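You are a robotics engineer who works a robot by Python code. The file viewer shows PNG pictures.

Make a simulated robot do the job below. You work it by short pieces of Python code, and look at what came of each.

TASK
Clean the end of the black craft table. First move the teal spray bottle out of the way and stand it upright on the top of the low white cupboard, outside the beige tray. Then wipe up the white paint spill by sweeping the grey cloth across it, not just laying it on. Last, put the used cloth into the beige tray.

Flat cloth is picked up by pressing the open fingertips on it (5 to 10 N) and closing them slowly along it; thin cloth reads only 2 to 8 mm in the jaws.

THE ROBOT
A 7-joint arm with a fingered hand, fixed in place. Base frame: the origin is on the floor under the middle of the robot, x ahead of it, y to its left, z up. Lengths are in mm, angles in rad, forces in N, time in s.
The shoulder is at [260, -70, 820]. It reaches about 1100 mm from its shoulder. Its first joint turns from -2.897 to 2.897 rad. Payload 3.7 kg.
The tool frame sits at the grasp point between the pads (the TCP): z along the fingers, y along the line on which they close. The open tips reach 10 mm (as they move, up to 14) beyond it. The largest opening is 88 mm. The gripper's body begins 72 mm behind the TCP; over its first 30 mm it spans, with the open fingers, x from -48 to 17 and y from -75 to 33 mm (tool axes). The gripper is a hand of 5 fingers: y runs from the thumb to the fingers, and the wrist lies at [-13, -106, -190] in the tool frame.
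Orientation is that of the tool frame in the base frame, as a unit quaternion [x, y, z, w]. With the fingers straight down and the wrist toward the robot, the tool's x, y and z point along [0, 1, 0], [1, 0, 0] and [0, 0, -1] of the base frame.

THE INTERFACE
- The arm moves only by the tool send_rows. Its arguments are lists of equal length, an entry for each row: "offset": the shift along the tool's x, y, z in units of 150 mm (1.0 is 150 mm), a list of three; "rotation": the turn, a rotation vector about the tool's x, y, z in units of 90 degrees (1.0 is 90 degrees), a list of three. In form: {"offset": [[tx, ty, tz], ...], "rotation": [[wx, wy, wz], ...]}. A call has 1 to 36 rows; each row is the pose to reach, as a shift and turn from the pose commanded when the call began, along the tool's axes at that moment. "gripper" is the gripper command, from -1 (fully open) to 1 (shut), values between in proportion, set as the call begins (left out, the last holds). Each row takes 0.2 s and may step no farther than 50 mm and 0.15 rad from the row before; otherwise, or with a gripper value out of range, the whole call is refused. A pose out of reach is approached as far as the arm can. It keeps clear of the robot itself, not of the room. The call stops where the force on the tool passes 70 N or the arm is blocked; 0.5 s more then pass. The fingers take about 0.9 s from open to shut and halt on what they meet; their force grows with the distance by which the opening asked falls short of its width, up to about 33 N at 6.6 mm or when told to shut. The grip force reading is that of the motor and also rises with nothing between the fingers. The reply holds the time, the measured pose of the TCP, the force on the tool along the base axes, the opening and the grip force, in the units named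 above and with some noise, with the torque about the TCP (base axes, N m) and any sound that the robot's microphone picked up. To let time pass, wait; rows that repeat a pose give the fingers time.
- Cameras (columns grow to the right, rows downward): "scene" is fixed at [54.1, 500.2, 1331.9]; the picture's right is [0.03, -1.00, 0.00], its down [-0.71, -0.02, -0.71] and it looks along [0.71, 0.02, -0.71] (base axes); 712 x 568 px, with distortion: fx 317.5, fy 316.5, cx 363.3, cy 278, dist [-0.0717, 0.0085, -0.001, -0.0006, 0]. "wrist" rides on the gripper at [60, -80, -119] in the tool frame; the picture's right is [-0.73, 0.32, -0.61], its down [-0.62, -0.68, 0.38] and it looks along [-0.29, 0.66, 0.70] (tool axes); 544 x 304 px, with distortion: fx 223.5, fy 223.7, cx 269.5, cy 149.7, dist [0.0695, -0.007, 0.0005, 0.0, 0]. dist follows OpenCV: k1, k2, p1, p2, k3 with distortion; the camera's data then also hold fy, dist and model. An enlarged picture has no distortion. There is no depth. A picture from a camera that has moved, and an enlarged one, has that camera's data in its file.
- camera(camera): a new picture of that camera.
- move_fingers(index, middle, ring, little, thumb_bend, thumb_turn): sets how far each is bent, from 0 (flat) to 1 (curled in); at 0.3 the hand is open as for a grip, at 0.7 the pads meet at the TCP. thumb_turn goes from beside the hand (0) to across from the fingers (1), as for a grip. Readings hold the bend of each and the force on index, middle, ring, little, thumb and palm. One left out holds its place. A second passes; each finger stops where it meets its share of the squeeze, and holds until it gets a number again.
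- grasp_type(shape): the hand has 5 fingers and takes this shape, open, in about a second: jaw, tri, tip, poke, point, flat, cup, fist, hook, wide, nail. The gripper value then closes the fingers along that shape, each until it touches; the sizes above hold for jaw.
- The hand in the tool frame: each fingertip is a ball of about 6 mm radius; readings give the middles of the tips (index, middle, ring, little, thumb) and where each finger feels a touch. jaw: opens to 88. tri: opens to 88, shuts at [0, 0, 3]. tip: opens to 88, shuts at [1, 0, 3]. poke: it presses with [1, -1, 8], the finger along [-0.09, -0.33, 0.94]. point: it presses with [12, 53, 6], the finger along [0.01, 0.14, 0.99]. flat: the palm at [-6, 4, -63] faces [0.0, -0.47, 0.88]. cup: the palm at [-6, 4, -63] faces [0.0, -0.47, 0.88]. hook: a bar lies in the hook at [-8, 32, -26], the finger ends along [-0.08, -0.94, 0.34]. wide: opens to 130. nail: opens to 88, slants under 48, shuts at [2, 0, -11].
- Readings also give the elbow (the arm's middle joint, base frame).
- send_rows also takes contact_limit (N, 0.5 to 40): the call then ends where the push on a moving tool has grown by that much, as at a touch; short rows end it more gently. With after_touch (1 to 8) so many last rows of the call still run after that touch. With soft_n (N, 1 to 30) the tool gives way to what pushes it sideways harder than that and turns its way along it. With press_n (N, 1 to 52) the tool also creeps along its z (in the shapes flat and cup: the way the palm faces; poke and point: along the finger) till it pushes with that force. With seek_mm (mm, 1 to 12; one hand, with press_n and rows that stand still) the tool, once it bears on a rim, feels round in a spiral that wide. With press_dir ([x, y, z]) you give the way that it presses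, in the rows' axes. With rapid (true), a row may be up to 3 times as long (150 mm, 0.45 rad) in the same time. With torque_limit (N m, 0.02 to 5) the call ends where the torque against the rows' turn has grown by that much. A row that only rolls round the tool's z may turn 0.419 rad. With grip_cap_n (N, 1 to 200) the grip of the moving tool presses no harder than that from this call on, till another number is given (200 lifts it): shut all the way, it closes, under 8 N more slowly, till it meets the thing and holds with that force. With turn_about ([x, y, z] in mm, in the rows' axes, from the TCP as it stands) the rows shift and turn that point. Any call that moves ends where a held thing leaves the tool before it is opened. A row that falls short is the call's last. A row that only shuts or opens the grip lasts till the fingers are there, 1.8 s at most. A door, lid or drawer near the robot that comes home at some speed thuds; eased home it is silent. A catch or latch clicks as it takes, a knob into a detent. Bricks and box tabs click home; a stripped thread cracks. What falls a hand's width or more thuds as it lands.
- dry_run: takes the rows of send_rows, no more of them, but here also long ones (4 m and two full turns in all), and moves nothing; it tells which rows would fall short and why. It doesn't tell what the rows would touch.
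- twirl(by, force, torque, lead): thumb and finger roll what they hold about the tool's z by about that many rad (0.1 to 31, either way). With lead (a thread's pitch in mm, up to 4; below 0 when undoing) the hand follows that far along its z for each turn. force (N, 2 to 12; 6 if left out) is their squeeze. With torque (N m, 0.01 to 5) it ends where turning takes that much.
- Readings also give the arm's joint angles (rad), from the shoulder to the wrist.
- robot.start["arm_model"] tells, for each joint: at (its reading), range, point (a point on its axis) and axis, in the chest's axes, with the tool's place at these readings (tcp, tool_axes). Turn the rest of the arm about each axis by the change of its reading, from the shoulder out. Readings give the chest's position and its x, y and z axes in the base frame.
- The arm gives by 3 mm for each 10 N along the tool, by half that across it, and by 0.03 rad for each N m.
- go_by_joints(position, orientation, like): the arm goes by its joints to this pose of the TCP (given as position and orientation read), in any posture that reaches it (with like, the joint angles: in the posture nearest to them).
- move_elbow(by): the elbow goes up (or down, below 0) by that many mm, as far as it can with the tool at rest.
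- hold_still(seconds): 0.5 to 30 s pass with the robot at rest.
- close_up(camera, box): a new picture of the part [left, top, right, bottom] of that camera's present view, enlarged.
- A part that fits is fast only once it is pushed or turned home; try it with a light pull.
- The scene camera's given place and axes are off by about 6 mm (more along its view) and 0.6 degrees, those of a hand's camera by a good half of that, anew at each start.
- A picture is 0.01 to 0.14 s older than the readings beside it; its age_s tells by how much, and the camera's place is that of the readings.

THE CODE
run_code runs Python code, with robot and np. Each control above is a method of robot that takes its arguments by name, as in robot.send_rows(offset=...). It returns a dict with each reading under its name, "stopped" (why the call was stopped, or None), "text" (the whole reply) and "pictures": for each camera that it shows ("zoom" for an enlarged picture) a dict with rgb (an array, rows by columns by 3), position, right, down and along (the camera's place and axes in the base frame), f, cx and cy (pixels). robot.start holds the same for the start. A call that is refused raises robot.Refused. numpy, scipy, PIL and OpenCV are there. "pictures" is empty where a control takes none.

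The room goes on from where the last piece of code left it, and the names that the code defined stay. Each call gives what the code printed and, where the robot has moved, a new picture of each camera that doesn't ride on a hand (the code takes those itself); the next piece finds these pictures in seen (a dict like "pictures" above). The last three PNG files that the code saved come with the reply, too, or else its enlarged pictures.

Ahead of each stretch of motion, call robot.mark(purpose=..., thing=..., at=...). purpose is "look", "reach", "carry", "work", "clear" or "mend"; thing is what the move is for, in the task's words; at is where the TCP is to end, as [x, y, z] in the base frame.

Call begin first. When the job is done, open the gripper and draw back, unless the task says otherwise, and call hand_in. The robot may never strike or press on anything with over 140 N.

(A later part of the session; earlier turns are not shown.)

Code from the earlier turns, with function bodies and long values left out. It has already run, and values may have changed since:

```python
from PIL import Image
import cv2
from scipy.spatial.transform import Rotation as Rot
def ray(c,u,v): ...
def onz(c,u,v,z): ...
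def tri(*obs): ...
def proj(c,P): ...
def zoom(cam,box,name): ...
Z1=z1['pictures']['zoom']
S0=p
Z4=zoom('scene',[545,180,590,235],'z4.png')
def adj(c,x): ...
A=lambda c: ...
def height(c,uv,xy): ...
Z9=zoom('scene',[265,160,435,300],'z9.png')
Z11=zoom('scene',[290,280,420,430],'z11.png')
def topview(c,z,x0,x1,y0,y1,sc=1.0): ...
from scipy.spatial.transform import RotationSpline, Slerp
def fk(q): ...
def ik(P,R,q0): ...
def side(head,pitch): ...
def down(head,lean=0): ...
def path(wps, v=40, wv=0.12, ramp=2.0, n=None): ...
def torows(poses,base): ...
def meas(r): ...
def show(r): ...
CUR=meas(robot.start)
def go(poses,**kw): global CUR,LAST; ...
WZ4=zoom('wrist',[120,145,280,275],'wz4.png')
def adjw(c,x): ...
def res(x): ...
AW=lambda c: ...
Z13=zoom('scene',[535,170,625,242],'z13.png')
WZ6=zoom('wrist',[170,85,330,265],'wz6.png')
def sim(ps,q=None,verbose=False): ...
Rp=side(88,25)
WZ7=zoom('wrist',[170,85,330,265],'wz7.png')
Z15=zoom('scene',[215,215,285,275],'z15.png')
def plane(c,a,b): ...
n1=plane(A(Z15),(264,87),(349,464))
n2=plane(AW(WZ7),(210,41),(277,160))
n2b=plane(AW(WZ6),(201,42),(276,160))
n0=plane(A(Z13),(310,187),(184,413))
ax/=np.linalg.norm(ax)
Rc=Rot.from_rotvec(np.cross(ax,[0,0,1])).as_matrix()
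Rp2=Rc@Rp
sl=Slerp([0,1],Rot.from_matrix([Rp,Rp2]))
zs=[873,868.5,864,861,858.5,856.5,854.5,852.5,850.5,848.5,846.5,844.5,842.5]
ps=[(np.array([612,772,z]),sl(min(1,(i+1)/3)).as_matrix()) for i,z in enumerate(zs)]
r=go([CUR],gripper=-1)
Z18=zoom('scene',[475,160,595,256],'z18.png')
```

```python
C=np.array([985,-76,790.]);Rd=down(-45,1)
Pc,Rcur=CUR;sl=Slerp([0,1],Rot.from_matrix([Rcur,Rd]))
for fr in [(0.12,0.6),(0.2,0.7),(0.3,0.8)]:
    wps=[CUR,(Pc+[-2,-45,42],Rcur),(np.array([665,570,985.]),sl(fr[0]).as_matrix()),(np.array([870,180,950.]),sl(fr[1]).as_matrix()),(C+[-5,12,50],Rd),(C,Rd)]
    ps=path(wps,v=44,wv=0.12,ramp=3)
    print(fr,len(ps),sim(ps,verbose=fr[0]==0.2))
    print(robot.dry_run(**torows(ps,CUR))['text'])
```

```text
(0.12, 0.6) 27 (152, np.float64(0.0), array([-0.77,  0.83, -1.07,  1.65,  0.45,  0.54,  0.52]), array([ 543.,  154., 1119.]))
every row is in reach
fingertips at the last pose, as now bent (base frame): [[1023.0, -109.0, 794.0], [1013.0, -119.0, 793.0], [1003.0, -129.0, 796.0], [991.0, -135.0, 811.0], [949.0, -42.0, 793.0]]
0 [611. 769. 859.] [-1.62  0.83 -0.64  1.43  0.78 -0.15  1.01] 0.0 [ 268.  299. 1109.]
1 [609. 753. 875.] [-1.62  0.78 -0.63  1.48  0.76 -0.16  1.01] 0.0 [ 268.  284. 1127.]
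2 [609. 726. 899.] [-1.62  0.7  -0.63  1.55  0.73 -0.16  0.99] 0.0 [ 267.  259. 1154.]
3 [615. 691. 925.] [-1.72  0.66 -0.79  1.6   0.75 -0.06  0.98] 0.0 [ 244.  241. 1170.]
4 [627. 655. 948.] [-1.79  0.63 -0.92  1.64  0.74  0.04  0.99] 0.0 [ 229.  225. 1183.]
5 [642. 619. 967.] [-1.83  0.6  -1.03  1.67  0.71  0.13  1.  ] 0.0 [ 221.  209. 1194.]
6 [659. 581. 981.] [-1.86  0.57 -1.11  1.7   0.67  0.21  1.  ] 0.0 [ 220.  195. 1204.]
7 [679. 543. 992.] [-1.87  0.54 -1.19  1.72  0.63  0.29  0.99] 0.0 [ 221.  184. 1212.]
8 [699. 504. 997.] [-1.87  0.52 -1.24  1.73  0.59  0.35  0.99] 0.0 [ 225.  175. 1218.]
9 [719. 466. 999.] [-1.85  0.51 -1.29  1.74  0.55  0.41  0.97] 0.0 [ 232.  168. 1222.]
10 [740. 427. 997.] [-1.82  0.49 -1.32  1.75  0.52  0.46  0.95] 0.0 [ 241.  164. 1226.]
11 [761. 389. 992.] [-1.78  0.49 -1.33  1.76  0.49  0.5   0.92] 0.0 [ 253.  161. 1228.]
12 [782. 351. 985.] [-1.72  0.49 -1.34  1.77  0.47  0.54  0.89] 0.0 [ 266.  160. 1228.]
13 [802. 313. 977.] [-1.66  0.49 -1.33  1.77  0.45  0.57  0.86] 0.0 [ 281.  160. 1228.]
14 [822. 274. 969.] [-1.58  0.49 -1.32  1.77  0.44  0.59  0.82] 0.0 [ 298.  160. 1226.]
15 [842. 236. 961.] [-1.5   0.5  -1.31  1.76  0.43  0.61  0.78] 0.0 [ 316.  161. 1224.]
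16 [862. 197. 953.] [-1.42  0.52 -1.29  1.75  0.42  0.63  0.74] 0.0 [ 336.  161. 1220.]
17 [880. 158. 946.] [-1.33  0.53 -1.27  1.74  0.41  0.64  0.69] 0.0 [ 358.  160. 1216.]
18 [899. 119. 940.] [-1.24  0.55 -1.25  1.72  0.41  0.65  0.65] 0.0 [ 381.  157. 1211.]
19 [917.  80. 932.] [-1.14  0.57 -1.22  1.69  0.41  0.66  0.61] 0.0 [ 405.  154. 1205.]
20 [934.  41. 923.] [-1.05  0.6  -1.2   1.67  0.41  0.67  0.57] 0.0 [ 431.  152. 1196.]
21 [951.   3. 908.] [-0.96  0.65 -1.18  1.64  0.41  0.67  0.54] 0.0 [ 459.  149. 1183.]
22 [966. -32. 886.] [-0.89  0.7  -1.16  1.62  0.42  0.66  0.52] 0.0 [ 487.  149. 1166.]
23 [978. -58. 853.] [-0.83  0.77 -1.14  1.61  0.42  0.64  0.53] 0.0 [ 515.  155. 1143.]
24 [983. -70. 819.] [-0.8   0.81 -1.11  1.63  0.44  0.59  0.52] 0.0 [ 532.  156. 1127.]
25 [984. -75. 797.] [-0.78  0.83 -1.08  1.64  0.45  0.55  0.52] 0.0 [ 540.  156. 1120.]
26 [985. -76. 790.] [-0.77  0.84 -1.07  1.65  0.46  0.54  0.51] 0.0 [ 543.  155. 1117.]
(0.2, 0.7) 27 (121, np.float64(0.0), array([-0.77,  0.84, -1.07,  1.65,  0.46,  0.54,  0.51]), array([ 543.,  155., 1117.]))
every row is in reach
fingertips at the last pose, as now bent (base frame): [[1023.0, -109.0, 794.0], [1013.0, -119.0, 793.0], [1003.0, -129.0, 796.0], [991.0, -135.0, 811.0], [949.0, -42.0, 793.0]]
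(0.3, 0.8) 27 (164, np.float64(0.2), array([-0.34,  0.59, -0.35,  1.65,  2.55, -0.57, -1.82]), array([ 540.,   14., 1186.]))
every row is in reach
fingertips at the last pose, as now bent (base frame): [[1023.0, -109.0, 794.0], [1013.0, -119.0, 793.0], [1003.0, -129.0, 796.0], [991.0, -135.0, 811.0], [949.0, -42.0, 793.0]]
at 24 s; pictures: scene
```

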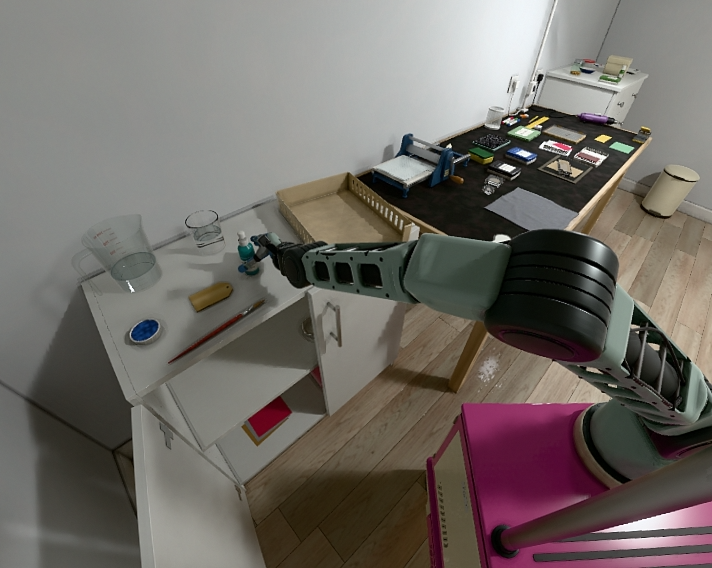

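```python
for hd in(-45,-20,0):
  Rd=down(hd,1);sl=Slerp([0,1],Rot.from_matrix([Rcur,Rd]))
  for fr in [(0.05,0.5),(0.1,0.6),(0.12,0.6),(0.15,0.55)]:
    wps=[CUR,(Pc+[-2,-45,42],Rcur),(np.array([665,570,985.]),sl(fr[0]).as_matrix()),(np.array([870,180,950.]),sl(fr[1]).as_matrix()),(C+[-5,12,50],Rd),(C,Rd)]
    ps=path(wps,v=44,wv=0.12,ramp=3)
    o=sim(ps);print(hd,fr,len(ps),o)
    S=np.array([780,110,775.])
    ps2=path([(C,Rd),(S,Rd)])+path([(S,Rd),(S+[10,0,150],Rd),(np.array([800,330,1070.]),down(15,10)),(np.array([810,570,1040.]),down(40,15)),(np.array([810,570,870.]),down(40,5))])
    print('    ',sim(ps2,q=o[2]))
```

```text
-45 (0.05, 0.5) 27 (165, np.float64(0.0), array([-0.75,  0.81, -1.02,  1.65,  0.36,  0.52,  0.59]), array([ 542.,  144., 1127.]))
     (180, np.float64(0.0), array([-1.22,  0.74, -0.61,  1.28,  0.55,  0.53, -0.19]), array([ 400.,  240., 1143.]))
-45 (0.1, 0.6) 27 (159, np.float64(0.0), array([-0.77,  0.83, -1.06,  1.65,  0.43,  0.53,  0.53]), array([ 542.,  152., 1120.]))
     (174, np.float64(0.0), array([-1.24,  0.75, -0.65,  1.28,  0.61,  0.54, -0.22]), array([ 395.,  245., 1140.]))
-45 (0.12, 0.6) 27 (152, np.float64(0.0), array([-0.77,  0.83, -1.07,  1.65,  0.45,  0.54,  0.52]), array([ 543.,  154., 1119.]))
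     (173, np.float64(0.0), array([-1.24,  0.75, -0.67,  1.28,  0.62,  0.54, -0.23]), array([ 394.,  246., 1139.]))
-45 (0.15, 0.55) 27 (142, np.float64(0.0), array([-0.78,  0.84, -1.08,  1.65,  0.47,  0.54,  0.51]), array([ 543.,  157., 1116.]))
     (171, np.float64(0.0), array([-1.25,  0.75, -0.68,  1.28,  0.63,  0.54, -0.24]), array([ 393.,  247., 1138.]))
-20 (0.05, 0.5) 27 (165, np.float64(0.0), array([-0.48,  0.6 , -0.63,  1.72,  0.35,  0.29,  0.1 ]), array([ 530.,   44., 1185.]))
     (203, np.float64(0.0), array([-1.23,  0.75, -0.64,  1.28,  0.59,  0.54, -0.21]), array([ 396.,  243., 1140.]))
-20 (0.1, 0.6) 27 (163, np.float64(0.0), array([-0.54,  0.63, -0.72,  1.72,  0.51,  0.31, -0.04]), array([ 531.,   60., 1179.]))
     (189, np.float64(0.0), array([-1.28,  0.77, -0.74,  1.28,  0.71,  0.56, -0.28]), array([ 387.,  254., 1133.]))
-20 (0.12, 0.6) 27 (161, np.float64(0.0), array([-0.55,  0.63, -0.73,  1.72,  0.54,  0.32, -0.06]), array([ 532.,   63., 1178.]))
     (186, np.float64(0.0), array([-1.29,  0.78, -0.75,  1.28,  0.73,  0.57, -0.29]), array([ 385.,  256., 1132.]))
-20 (0.15, 0.55) 27 (156, np.float64(0.0), array([-0.56,  0.64, -0.75,  1.72,  0.59,  0.32, -0.1 ]), array([ 532.,   68., 1176.]))
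     (183, np.float64(0.0), array([-1.3 ,  0.78, -0.78,  1.28,  0.76,  0.58, -0.31]), array([ 382.,  260., 1129.]))
0 (0.05, 0.5) 27 (165, np.float64(0.0), array([-0.02,  0.52, -0.07,  1.73,  0.22,  0.24, -0.23]), array([ 528.,  -67., 1204.]))
     (236, np.float64(0.0), array([-1.18,  0.72, -0.55,  1.28,  0.47,  0.51, -0.14]), array([ 406.,  232., 1146.]))
0 (0.1, 0.6) 27 (165, np.float64(0.0), array([-0.2 ,  0.54, -0.32,  1.73,  0.66,  0.28, -0.6 ]), array([ 530.,  -27., 1200.]))
     (189, np.float64(0.0), array([-1.32,  0.8 , -0.82,  1.28,  0.81,  0.59, -0.34]), array([ 378.,  265., 1125.]))
0 (0.12, 0.6) 27 (165, np.float64(0.0), array([-0.23,  0.54, -0.35,  1.73,  0.72,  0.29, -0.64]), array([ 530.,  -21., 1199.]))
     (185, np.float64(0.0), array([-1.33,  0.81, -0.85,  1.28,  0.84,  0.6 , -0.36]), array([ 375.,  269., 1122.]))
0 (0.15, 0.55) 27 (163, np.float64(0.0), array([-0.26,  0.55, -0.39,  1.73,  0.77,  0.3 , -0.68]), array([ 531.,  -15., 1198.]))
     (181, np.float64(0.0), array([-1.34,  0.82, -0.88,  1.28,  0.88,  0.62, -0.38]), array([ 372.,  272., 1119.]))
at 24 s; pictures: none, as the robot has not moved
```

```python
Rd=down(-45,1);sl=Slerp([0,1],Rot.from_matrix([Rcur,Rd]))
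Q=Pc+[-2,-55,50]
robot.mark(purpose='clear',thing='teal spray bottle',at=Q.tolist())
r=go(path([CUR,(Q,Rcur)],v=30,ramp=1.5))
if not r['stopped']:
    wps=[CUR,(np.array([668,570,980.]),sl(0.05).as_matrix()),(np.array([865,185,950.]),sl(0.52).as_matrix()),(C+[-8,16,50],Rd),(C,Rd)]
    ps=path(wps,v=44,wv=0.12,ramp=3);o=sim(ps);print(len(ps),o)
    if o[0]>140 and o[1]<1:
        robot.mark(purpose='reach',thing='grey cloth',at=[985,-76,774])
        r=go(ps)
        W4=robot.camera(camera='wrist')['pictures']['wrist'];Image.fromarray(W4['rgb']).resize((1088,608)).save('w.png')
        Z19=zoom('scene',[470,160,610,280],'z19.png')
        Z20=zoom('scene',[170,190,340,320],'z20.png')
```

```text
{'stopped': None, 'time': 25.1, 'position': [608.2, 717.8, 906.4], 'orientation': [0.612, 0.601, 0.377, -0.35], 'force': [-1.0, 0.3, -0.6], 'wrist_torque': [0.0, -0.03, 0.0], 'width': 82.7, 'grip_force': 0.1, 'finger forces': [0.0, 0.0, 0.0, 0.1, 0.0, 0.0], 'joint angles': [-1.625, 0.675, -0.625, 1.58, 0.719, -0.176, 0.981], 'elbow': [267.4, 248.7, 1161.6]}
26 (170, np.float64(0.0), array([-0.75,  0.8 , -1.02,  1.65,  0.36,  0.52,  0.59]), array([ 541.,  143., 1128.]))
{'stopped': None, 'time': 31.3, 'position': [984.6, -77.6, 795.0], 'orientation': [0.924, 0.381, 0.003, 0.008], 'force': [-0.7, 0.7, 0.1], 'wrist_torque': [0.03, 0.03, 0.0], 'width': 82.7, 'grip_force': 0.0, 'finger forces': [0.0, 0.2, 0.0, 0.1, 0.0, 0.0], 'joint angles': [-0.759, 0.801, -1.037, 1.648, 0.367, 0.532, 0.581], 'elbow': [541.9, 143.3, 1130.6]}
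at 31 s; pictures: scene, w.png, z19.png, z20.png
```

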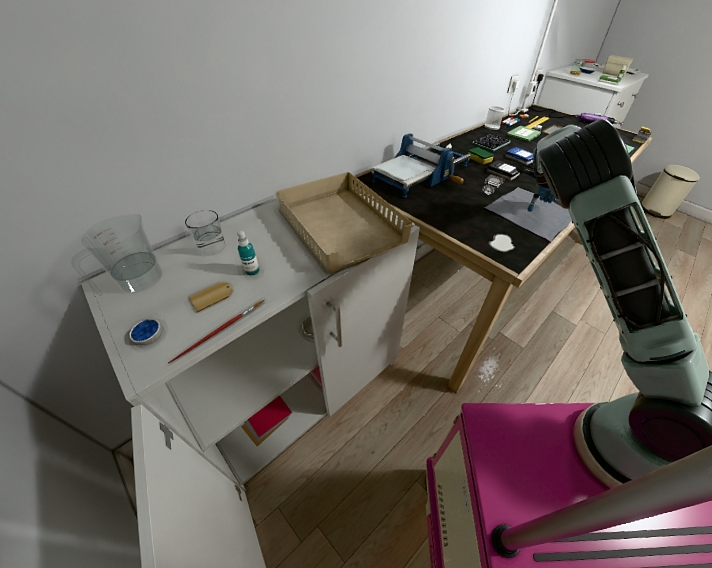

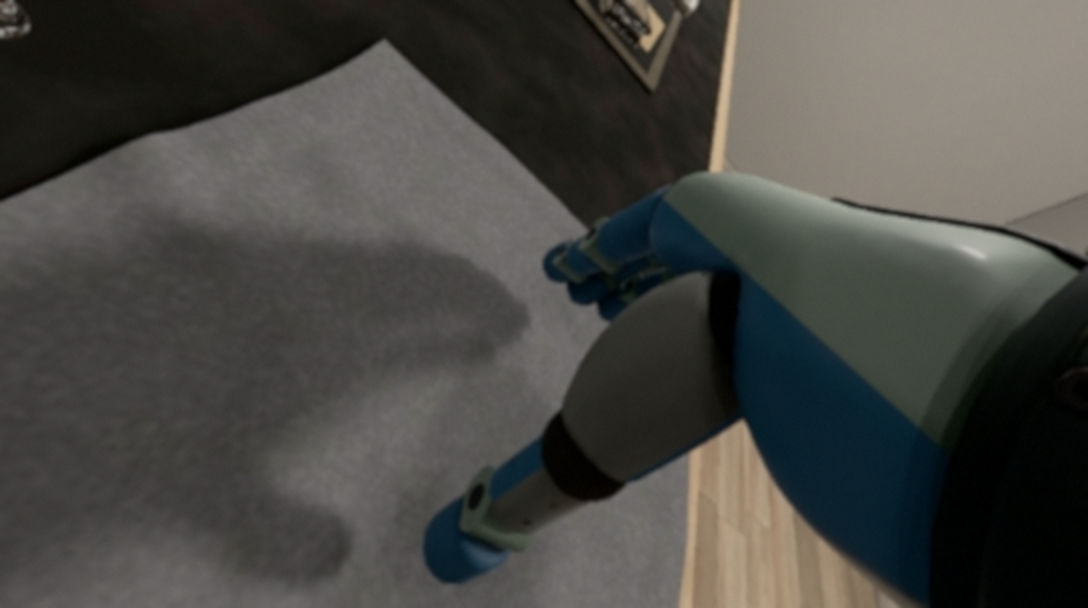

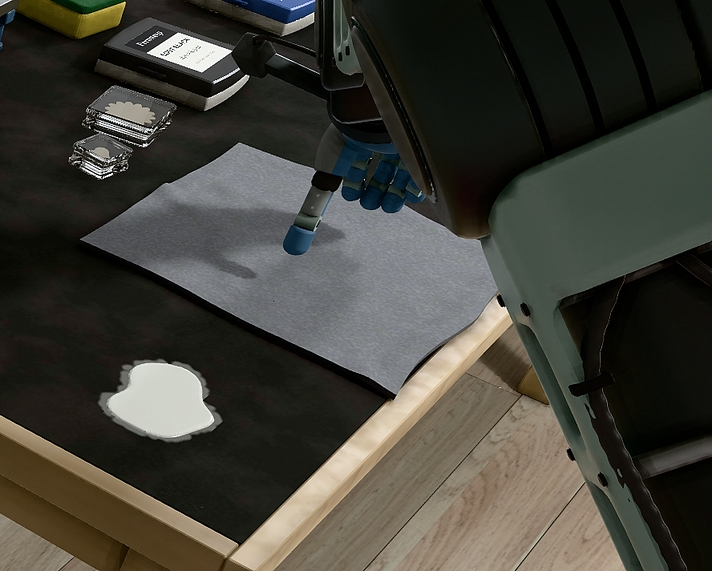

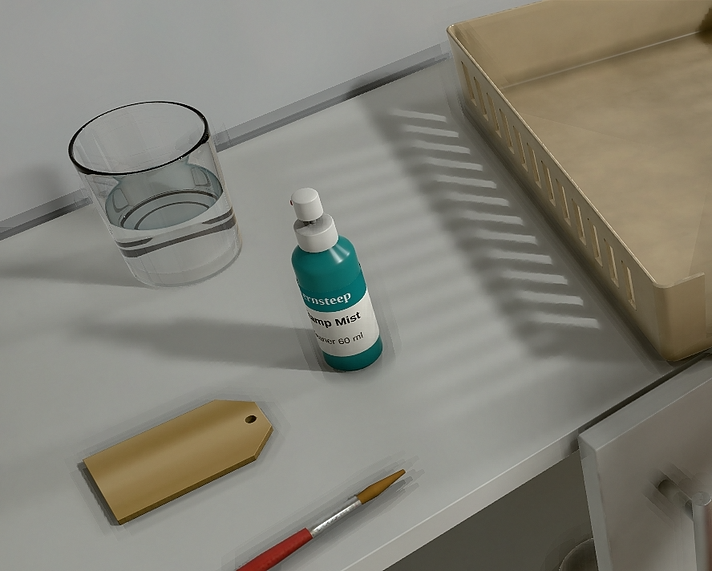

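```python
CUR=meas(r);Rd=CUR[1]
robot.mark(purpose='reach',thing='grey cloth',at=[985,-77,773])
Pc=CUR[0]
ps=[(Pc+[0,0,-d],Rd) for d in (3,6,8,8,8,8,8)]
r=go(ps,press_n=7);print(r['text'])
```

```text
{'stopped': None, 'time': 33.1, 'position': [985.0, -77.3, 771.1], 'orientation': [0.924, 0.381, 0.003, 0.008], 'force': [0.4, 1.2, 6.4], 'wrist_torque': [0.01, 0.02, -0.04], 'width': 82.3, 'grip_force': 0.1, 'finger forces': [0.0, 0.1, 0.1, 0.0, 0.0, 0.0], 'joint angles': [-0.745, 0.824, -1.009, 1.667, 0.38, 0.489, 0.585], 'elbow': [547.1, 144.5, 1121.5]}
time: 33.1
position: [985.0, -77.3, 771.1]
orientation: [0.924, 0.381, 0.003, 0.008]
force: [0.4, 1.2, 6.4]
mean force: [0.06, 0.33, 2.17]
wrist_torque: [0.01, 0.02, -0.04]
width: 82.3
grip_force: 0.1
shape: jaw
bend: [0.3, 0.3, 0.3, 0.33, 0.34, 0.97]
finger forces: [0.0, 0.1, 0.1, 0.0, 0.0, 0.0]
fingertips: [[5.4, 49.9, 1.9], [-9.0, 49.9, 3.0], [-23.1, 50.0, 0.9], [-36.1, 46.0, -15.4], [0.6, -51.9, 2.0]]
joint angles: [-0.745, 0.824, -1.009, 1.667, 0.38, 0.489, 0.585]
elbow: [547.1, 144.5, 1121.5]
joints allow a turn about the tool's z of: [2.443, -4.014]
chest position: [260.1, 0.4, 820.5]
chest axes: [[1.0, 0.0, -0.0011], [0.0, 1.0, -0.0002], [0.0011, 0.0002, 1.0]]
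at 33 s; pictures: scene
```

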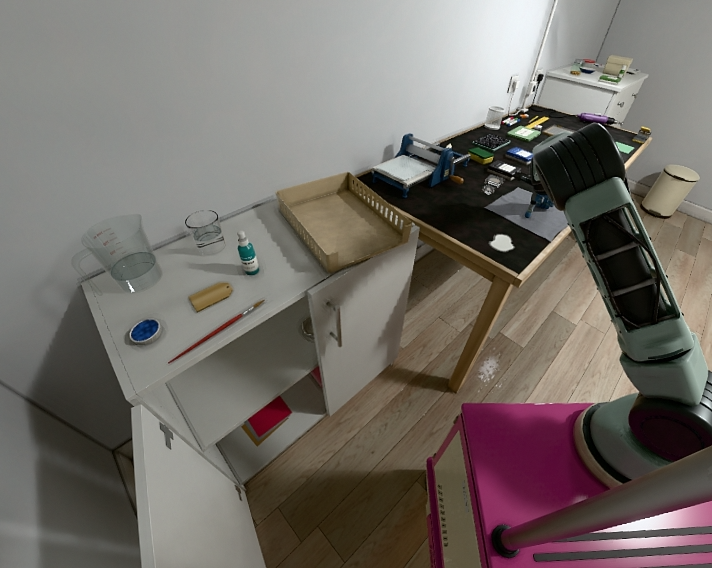

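```python
r=go([CUR]*10,press_n=7,gripper=1,grip_cap_n=7.5);print(r['text'])
W5=robot.camera(camera='wrist')['pictures']['wrist'];Image.fromarray(W5['rgb']).resize((1088,608)).save('w.png')
Z21=zoom('scene',[480,170,590,258],'z21.png')
```

```text
{'stopped': None, 'time': 35.6, 'position': [984.1, -77.6, 771.9], 'orientation': [0.925, 0.381, 0.004, 0.01], 'force': [0.5, -2.4, 7.4], 'wrist_torque': [-0.01, 0.02, 0.0], 'width': 50.4, 'grip_force': 0.0, 'finger forces': [0.0, 0.0, 0.0, 0.0, 0.1, 0.1], 'joint angles': [-0.744, 0.824, -1.009, 1.663, 0.38, 0.489, 0.585], 'elbow': [544.7, 146.2, 1120.1]}
time: 35.6
position: [984.1, -77.6, 771.9]
orientation: [0.925, 0.381, 0.004, 0.01]
force: [0.5, -2.4, 7.4]
mean force: [0.2, -0.2, 7.58]
wrist_torque: [-0.01, 0.02, 0.0]
width: 50.4
grip_force: 0.0
shape: jaw
bend: [0.52, 0.53, 0.62, 0.68, 0.43, 0.99]
finger forces: [0.0, 0.0, 0.0, 0.0, 0.1, 0.1]
fingertips: [[4.8, 25.7, 4.5], [-8.6, 25.0, 2.6], [-22.9, 14.6, 0.1], [-36.3, 10.0, -10.7], [-1.9, -40.4, 1.6]]
joint angles: [-0.744, 0.824, -1.009, 1.663, 0.38, 0.489, 0.585]
elbow: [544.7, 146.2, 1120.1]
joints allow a turn about the tool's z of: [2.443, -4.014]
chest position: [260.1, 0.3, 820.5]
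chest axes: [[1.0, 0.0, -0.0011], [0.0, 1.0, -0.0001], [0.0011, 0.0001, 1.0]]
at 37 s; pictures: scene, w.png, z21.png
```

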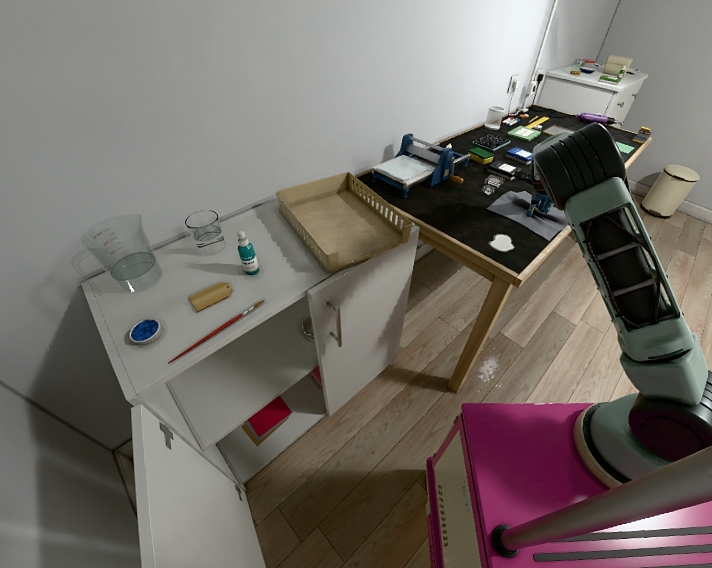

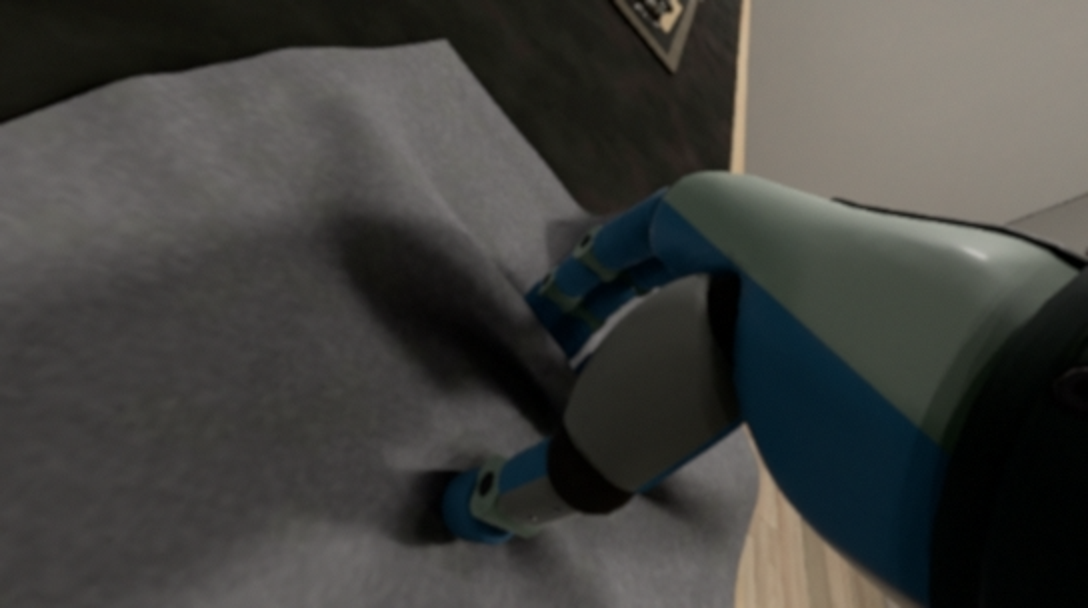

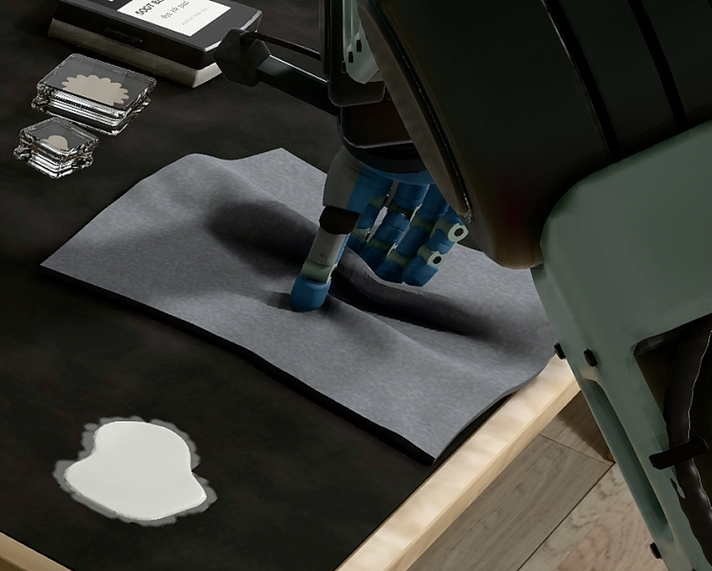

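```python
r=go([CUR]*6,press_n=6,gripper=1,grip_cap_n=30);print(r['text'])
W5=robot.camera(camera='wrist')['pictures']['wrist'];Image.fromarray(W5['rgb']).resize((1088,608)).save('w.png')
Z21=zoom('scene',[480,170,590,258],'z21.png')
```

```text
{'stopped': None, 'time': 39.8, 'position': [983.4, -78.0, 770.7], 'orientation': [0.925, 0.381, 0.004, 0.007], 'force': [-1.4, 2.3, 6.4], 'wrist_torque': [0.05, 0.08, -0.04], 'width': 0.0, 'grip_force': 29.8, 'finger forces': [0.0, 0.0, 0.1, 0.0, 0.0, 0.0], 'joint angles': [-0.744, 0.822, -1.009, 1.663, 0.38, 0.492, 0.583], 'elbow': [545.1, 147.2, 1119.3]}
time: 39.8
position: [983.4, -78.0, 770.7]
orientation: [0.925, 0.381, 0.004, 0.007]
force: [-1.4, 2.3, 6.4]
mean force: [-1.52, 1.39, 6.22]
wrist_torque: [0.05, 0.08, -0.04]
width: 0.0
grip_force: 29.8
shape: jaw
bend: [0.73, 0.73, 0.72, 0.72, 0.6, 1.0]
finger forces: [0.0, 0.0, 0.1, 0.0, 0.0, 0.0]
fingertips: [[4.9, -4.9, 1.6], [-9.8, -4.2, 1.5], [-22.8, -2.7, 0.0], [-35.7, -0.4, -9.2], [-0.8, -20.8, 2.5]]
joint angles: [-0.744, 0.822, -1.009, 1.663, 0.38, 0.492, 0.583]
elbow: [545.1, 147.2, 1119.3]
joints allow a turn about the tool's z of: [2.443, -4.014]
chest position: [260.1, 0.4, 820.5]
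chest axes: [[1.0, 0.0, -0.0011], [0.0, 1.0, -0.0003], [0.0011, 0.0003, 1.0]]
at 40 s; pictures: scene, w.png, z21.png
```

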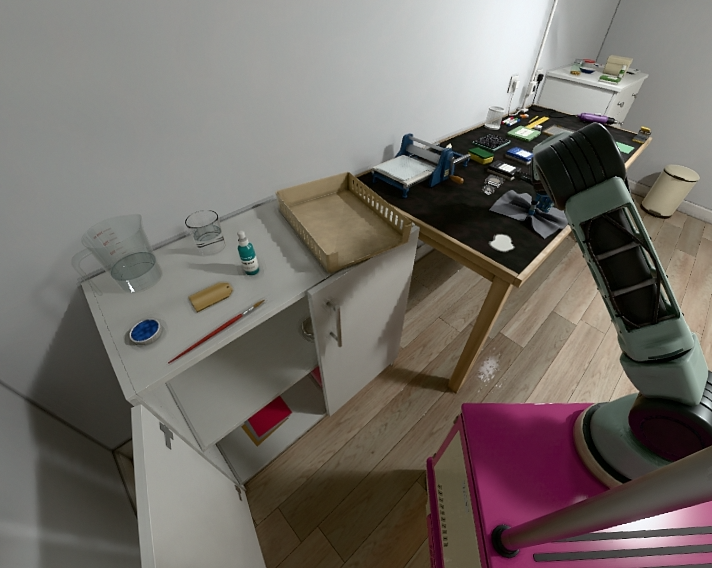

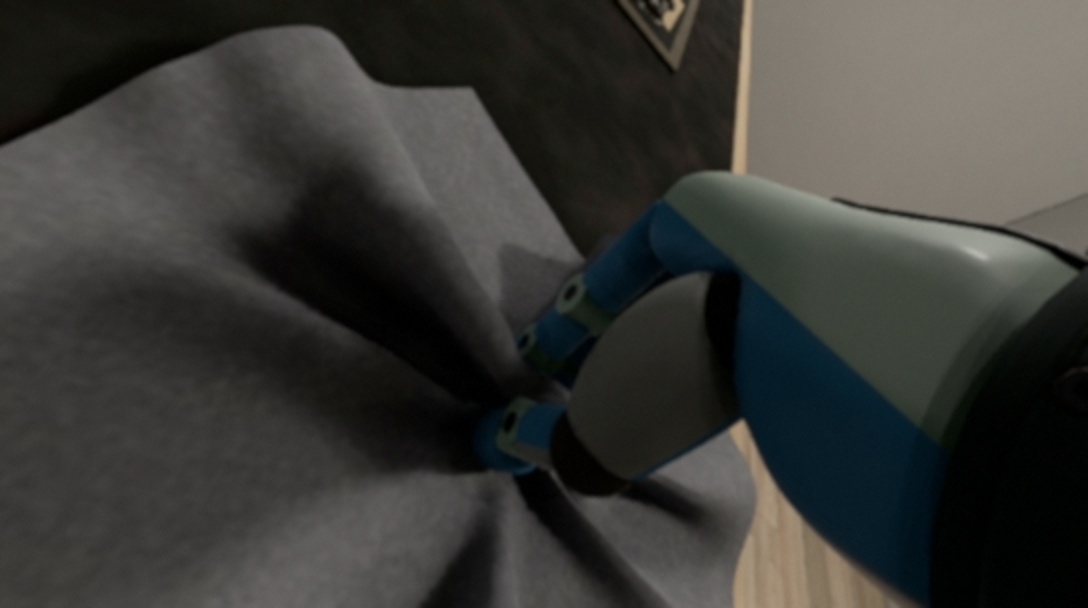

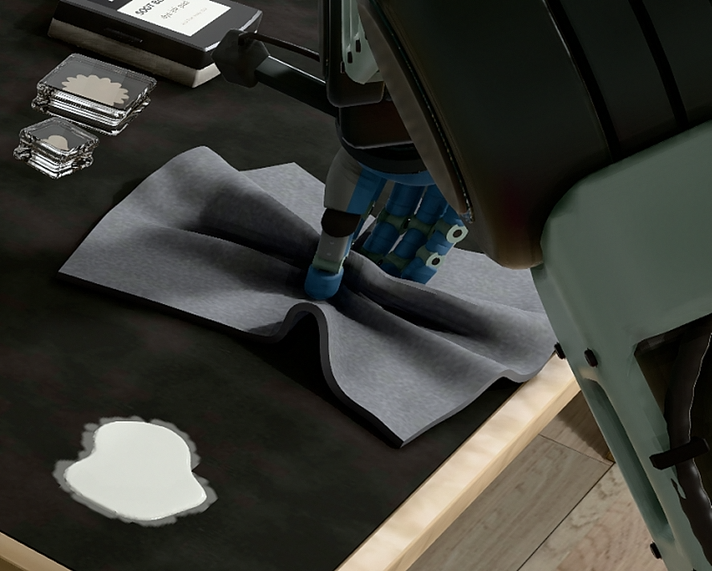

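```python
HT=761.
U=np.array([1,-1,0])/np.sqrt(2);V=np.array([1,1,0])/np.sqrt(2)
O=onz(A(Z1),240,543,HT);print(O)
def uv(P):return np.array([(P-O)@U,(P-O)@V])
def xyz(u,v,z):P=O+u*U+v*V;P[2]=z;return P
def tableview(c,u0=-40,u1=420,v0=-40,v1=320,sc=2.0,z=HT):
    us=np.arange(u0,u1,1/sc);vs=np.arange(v1,v0,-1/sc)
    UU,VV=np.meshgrid(us,vs);P=O+UU[...,None]*U+VV[...,None]*V;P[...,2]=z;P=P-c['position']
    d=P@c['along'];x=P@c['right']/d;y=P@c['down']/d
    if 'dist' in c:
        k1,k2,p1,p2,k3=c['dist'];r2=x*x+y*y;s_=1+k1*r2+k2*r2*r2
        x,y=x*s_+2*p1*x*y+p2*(r2+2*x*x),y*s_+p1*(r2+2*y*y)+2*p2*x*y
    u=c['cx']+c['f']*x;v=c['cy']+c.get('fy',c['f'])*y;u[d<1]=-10
    im=cv2.remap(np.ascontiguousarray(c['rgb']),u.astype('f4'),v.astype('f4'),cv2.INTER_LINEAR)
    for g in range(0,u1,50):
        a=int((g-u0)*sc);cv2.line(im,(a,0),(a,im.shape[0]),(120,120,0),1);cv2.putText(im,str(g),(a+2,12),0,.4,(255,60,60),1)
    for g in range(0,v1,50):
        a=int((v1-g)*sc);cv2.line(im,(0,a),(im.shape[1],a),(120,120,0),1);cv2.putText(im,str(g),(2,a-2),0,.4,(255,60,60),1)
    return im
Image.fromarray(tableview(A(Z19))).save('t1.png')
print(uv(CUR[0]),[uv(CUR[0]+CUR[1]@np.array(t)) for t in r['fingertips']])
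print('thumb seen',uv(onz(A(Z21),322,287,769)))
print('stamp',uv(onz(A(Z1),101,178,HT)),'press foot',uv(onz(A(Z9),578,155,HT)))
```

```text
[669.549  75.349 761.   ]
[330.36  113.492] [array([325.506, 118.415]), array([326.146, 103.712]), array([327.57 ,  90.703]), array([329.672,  77.776]), array([309.6 , 112.78])]
thumb seen [307.7   111.246]
stamp [319.818 280.609] press foot [ 69.117 470.227]
at 40 s; pictures: t1.png
```

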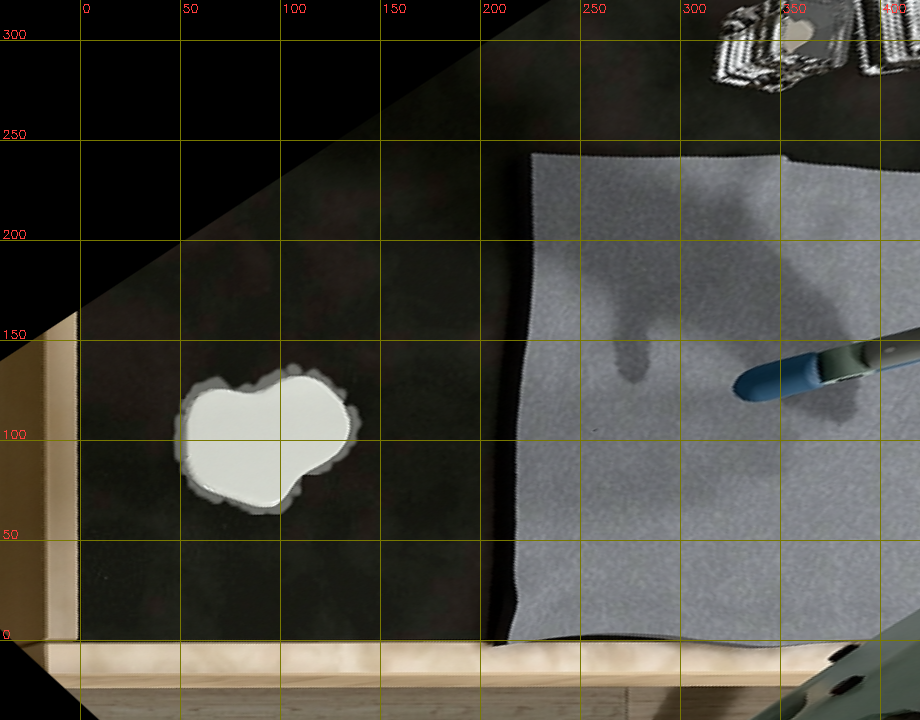

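```python
zc=CUR[0][2];Rw=CUR[1]
E=xyz(44,128,zc)
robot.mark(purpose='work',thing='white paint spill',at=E.tolist())
ps=path([CUR,(xyz(250,121,zc),Rw),(xyz(170,128,zc),Rw),(xyz(100,128,zc),Rw),(E,Rw)],v=20,ramp=2)
print(len(ps))
r=go(ps,press_n=7);print(r['fingertips'],uv(CUR[0]))
W6=robot.camera(camera='wrist')['pictures']['wrist'];Image.fromarray(W6['rgb']).resize((1088,608)).save('w.png')
Z22=zoom('scene',[440,190,570,294],'z22.png')
```

```text
17
{'stopped': None, 'time': 43.6, 'position': [791.2, 131.8, 771.1], 'orientation': [0.924, 0.381, 0.004, 0.007], 'force': [3.1, -2.8, 8.0], 'wrist_torque': [0.0, 0.01, 0.04], 'width': 0.0, 'grip_force': 30.1, 'finger forces': [0.0, 0.0, 0.0, 0.0, 0.0, 0.1], 'joint angles': [-1.477, 0.819, -1.312, 2.023, 0.33, 0.567, 0.935], 'elbow': [334.4, 274.6, 1129.8]}
[[5.0, -3.2, 1.1], [-8.9, -3.6, 2.2], [-22.8, -2.7, 0.0], [-35.7, -0.4, -9.2], [0.1, -20.9, 1.6]] [ 46.103 125.937]
at 45 s; pictures: scene, w.png, z22.png
```

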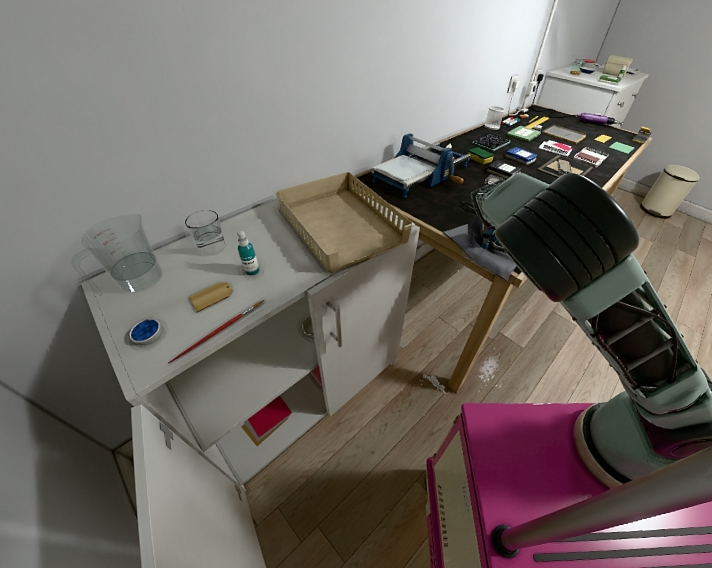

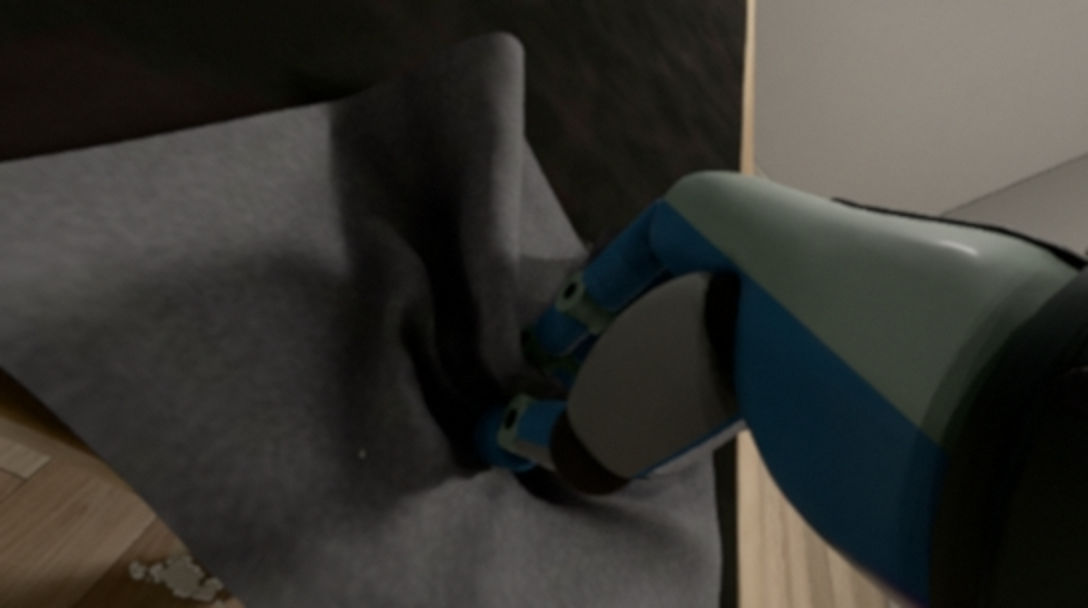

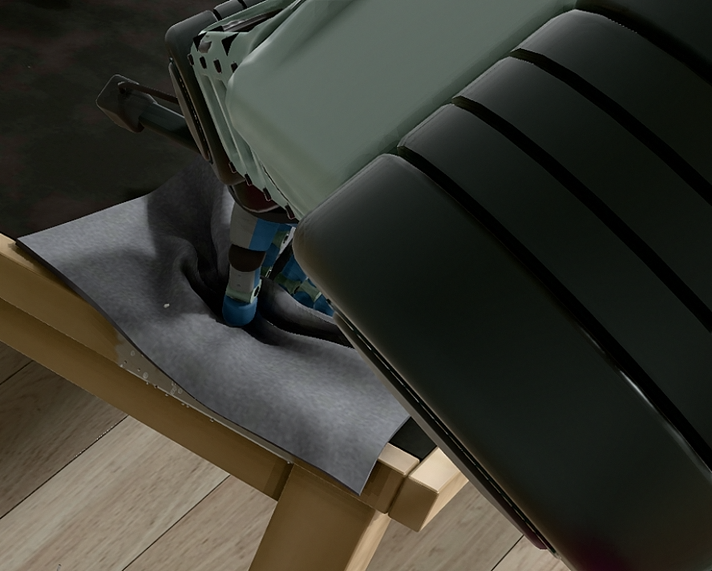

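```python
Z23=zoom('scene',[405,355,470,407],'z23.png')
Z24=zoom('scene',[440,230,510,286],'z24.png')
WZ8=zoom('wrist',[30,230,160,304],'wz8.png')
print(onz(A(S0),433,382,0),uv(onz(A(S0),433,382,0)))
```

```text
[745.526 166.625   0.   ] [-10.819 118.267]
at 46 s; pictures: z23.png, z24.png, wz8.png
```

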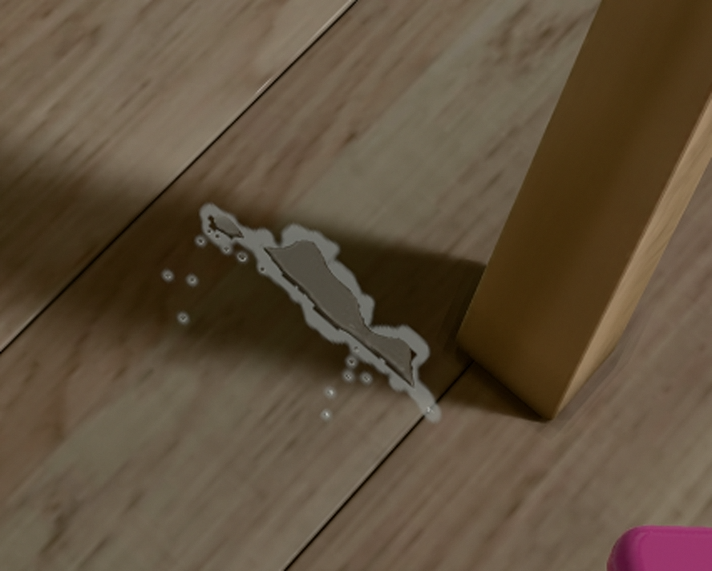

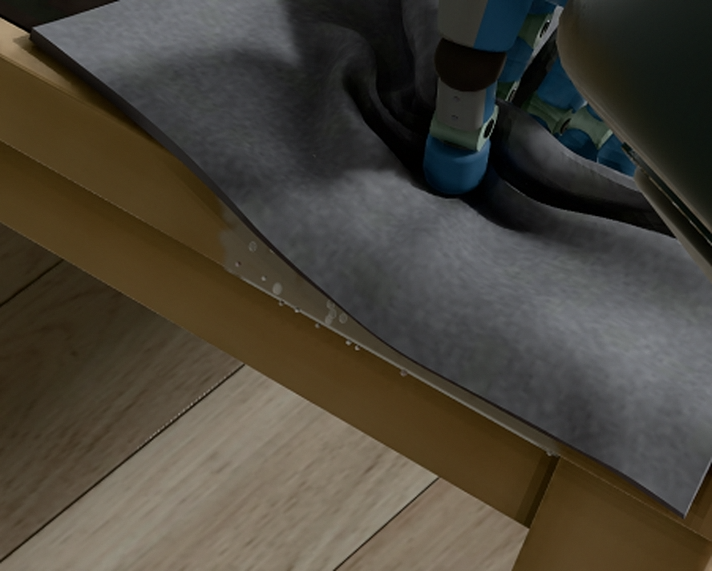

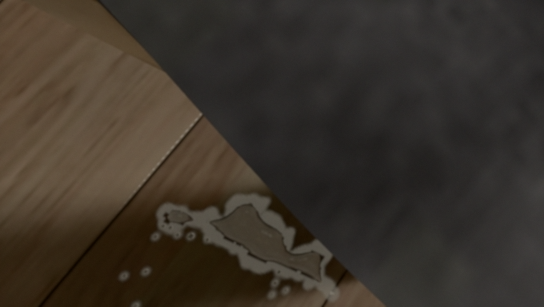

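```python
print([uv(onz(A(Z23),*a,0)) for a in [(205,208),(435,418),(290,228),(320,335),(415,335),(167,275),(183,318),(327,414)]])
print('leg',[uv(onz(A(Z23),*a,0)) for a in [(457,343),(552,420),(612,352)]])
zc=CUR[0][2];Rw=CUR[1]
E=xyz(290,108,zc)
robot.mark(purpose='work',thing='white paint spill',at=E.tolist())
ps=path([CUR,(xyz(62,112,zc),Rw),(xyz(100,103,zc),Rw),(xyz(180,103,zc),Rw),(E,Rw)],v=7.5,ramp=2)
print(len(ps))
r=go(ps,press_n=7);print(r['fingertips'],uv(CUR[0]))
W7=robot.camera(camera='wrist')['pictures']['wrist'];Image.fromarray(W7['rgb']).resize((1088,608)).save('w.png')
Z25=zoom('scene',[440,190,570,294],'z25.png')
Z26=zoom('scene',[455,225,530,285],'z26.png')
```

```text
[array([-11.291, 172.292]), array([-15.774,  45.837]), array([  8.576, 140.854]), array([-21.62, 101.45]), array([ 8.233, 73.676]), array([-48.21 , 163.601]), array([-58.586, 146.339]), array([-47.666,  77.911])]
leg [array([18.458, 59.243]), array([19.608, 11.701]), array([63.718, 11.613])]
36
{'stopped': None, 'time': 53.2, 'position': [952.0, -49.4, 770.7], 'orientation': [0.925, 0.381, 0.002, 0.007], 'force': [-1.1, 2.9, 5.6], 'wrist_torque': [0.06, 0.11, 0.0], 'width': 0.0, 'grip_force': 29.8, 'finger forces': [0.1, 0.0, 0.1, 0.0, 0.0, 0.0], 'joint angles': [-0.843, 0.784, -1.037, 1.759, 0.332, 0.466, 0.651], 'elbow': [519.3, 163.9, 1133.5]}
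[[5.0, -3.2, 1.1], [-8.9, -3.6, 2.2], [-22.8, -2.7, 0.0], [-35.7, -0.4, -9.2], [-0.6, -19.8, 2.8]] [287.934 111.513]
at 53 s; pictures: scene, w.png, z25.png, z26.png
```

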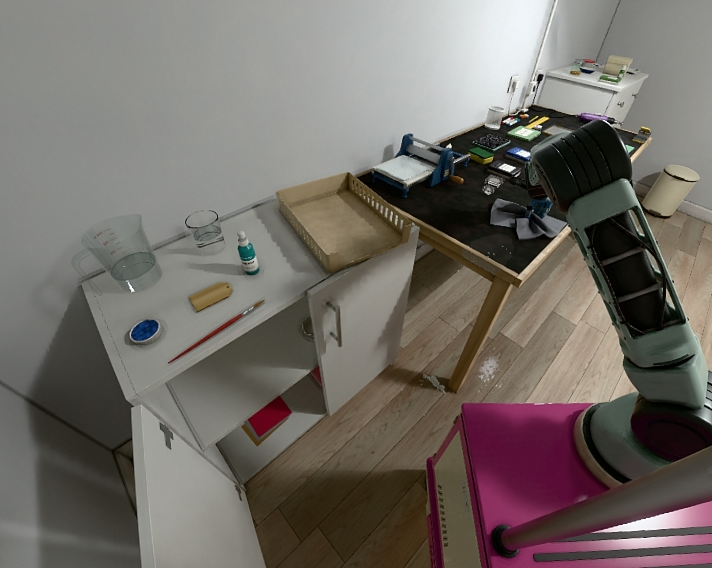

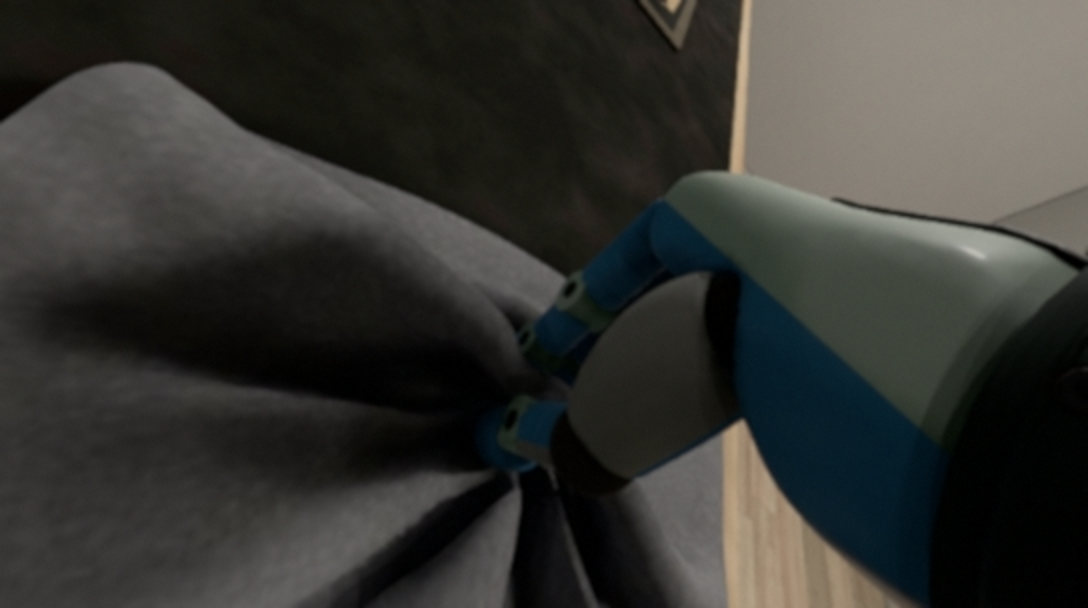

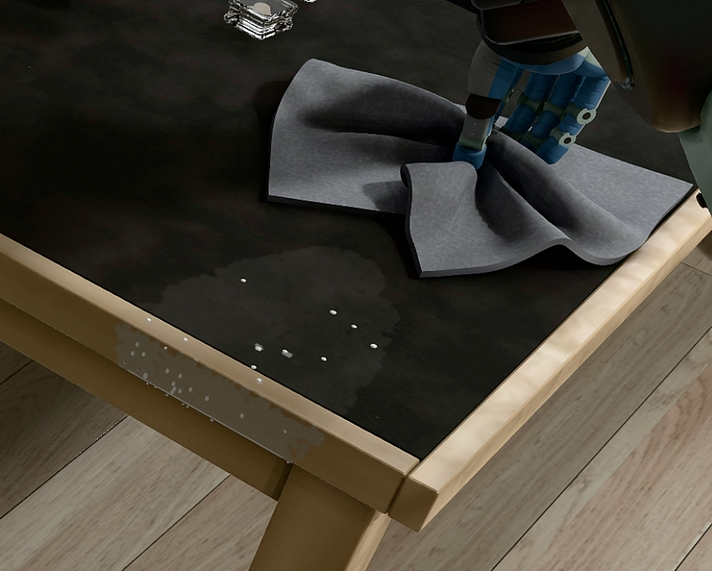

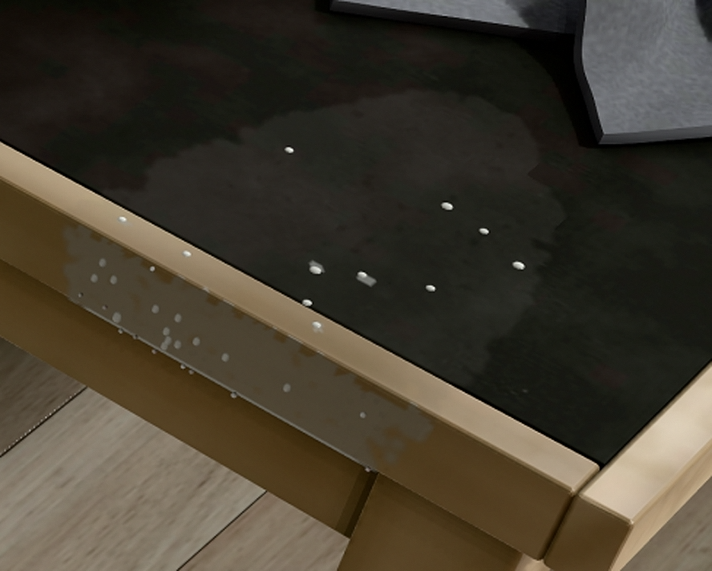

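```python
def onu(c,a,b,u):
    o,d=ray(c,a,b);t=(u-(o-O)@U)/(d@U);P=o+t*d;return np.r_[uv(P),P[2]]
print('drops',[uv(onz(A(Z26),*a,HT+1)).round() for a in [(289,150),(446,206),(484,231),(518,265),(430,288),(363,276),(316,269),(307,302),(317,325),(187,253),(123,219)]])
print('rim outer',uv(onz(A(Z26),300,335,HT)),uv(onz(A(Z26),575,492,HT)))
print('side',[onu(A(Z26),*a,-17).round() for a in [(65,235),(70,295),(430,425),(368,468),(170,340),(286,387),(362,414),(102,262),(540,560)]])
print('apron bottom',[onu(A(Z26),*a,20).round() for a in [(350,535),(0,335)]])
print('door',[np.r_[uv(onz(A(Z9),*a,798))].round() for a in [(203,548),(637,277)]], 'handle',uv(onz(A(Z11),292,99,740)),uv(onz(A(Z11),292,99,700)),uv(onz(A(Z11),292,99,770)))
print('tray FR',uv(onz(A(Z9),607,262,861)))
for z in (660,690,720):print(z,'base corner',onz(A(S0),463,404,z).round(),onz(A(S0),590,404,z).round(),onz(A(S0),487,566,z).round())
def area(c,mask,z):
    ys,xs=np.nonzero(mask);u0,v0=xs.mean(),ys.mean()
    a=onz(c,u0,v0,z);return mask.sum()*np.linalg.norm(np.cross(onz(c,u0+1,v0,z)-a,onz(c,u0,v0+1,z)-a))
m=np.zeros(Z1['rgb'].shape[:2],bool);m[350:450,90:230]=Z1['rgb'][350:450,90:230].min(-1)>180;print('spill area',area(A(Z1),m,HT))
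m=np.zeros(Z23['rgb'].shape[:2],'u1');cv2.fillPoly(m,[np.array([(265,248),(310,240),(355,290),(368,330),(410,345),(414,385),(330,320)]),np.array([(208,214),(232,220),(244,237),(212,232)])],1);print('floor area',area(A(Z23),m>0,0))
Z27=zoom('scene',[400,340,712,568],'z27.png')
Z28=zoom('scene',[405,355,470,407],'z28.png')
```

```text
drops [array([ 64., 141.]), array([75., 91.]), array([72., 77.]), array([65., 61.]), array([34., 74.]), array([24., 91.]), array([ 16., 103.]), array([-1., 97.]), array([-8., 89.]), array([ -8., 135.]), array([ -8., 158.])]
rim outer [-14.712  90.219] [-16.942  -0.349]
side [array([-17., 171., 753.]), array([-17., 163., 732.]), array([-17.,  44., 757.]), array([-17.,  56., 731.]), array([-17., 127., 736.]), array([-17.,  88., 743.]), array([-17.,  63., 748.]), array([-17., 156., 750.]), array([-17.,  -0., 733.])]
apron bottom [array([ 20.,  63., 671.]), array([ 20., 200., 669.])]
door [array([-471.,  287.]), array([-80., 289.])] handle [-420.897  257.702] [-400.188  284.731] [-436.429  237.431]
tray FR [-157.186  261.668]
660 base corner [351. 265. 660.] [352. -31. 660.] [ 68. 273. 660.]
690 base corner [337. 275. 690.] [338.  -8. 690.] [ 67. 282. 690.]
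720 base corner [324. 285. 720.] [325.  15. 720.] [ 66. 292. 720.]
spill area 3834.505895026193
floor area 1226.9857637131518
at 53 s; pictures: z27.png, z28.png
```

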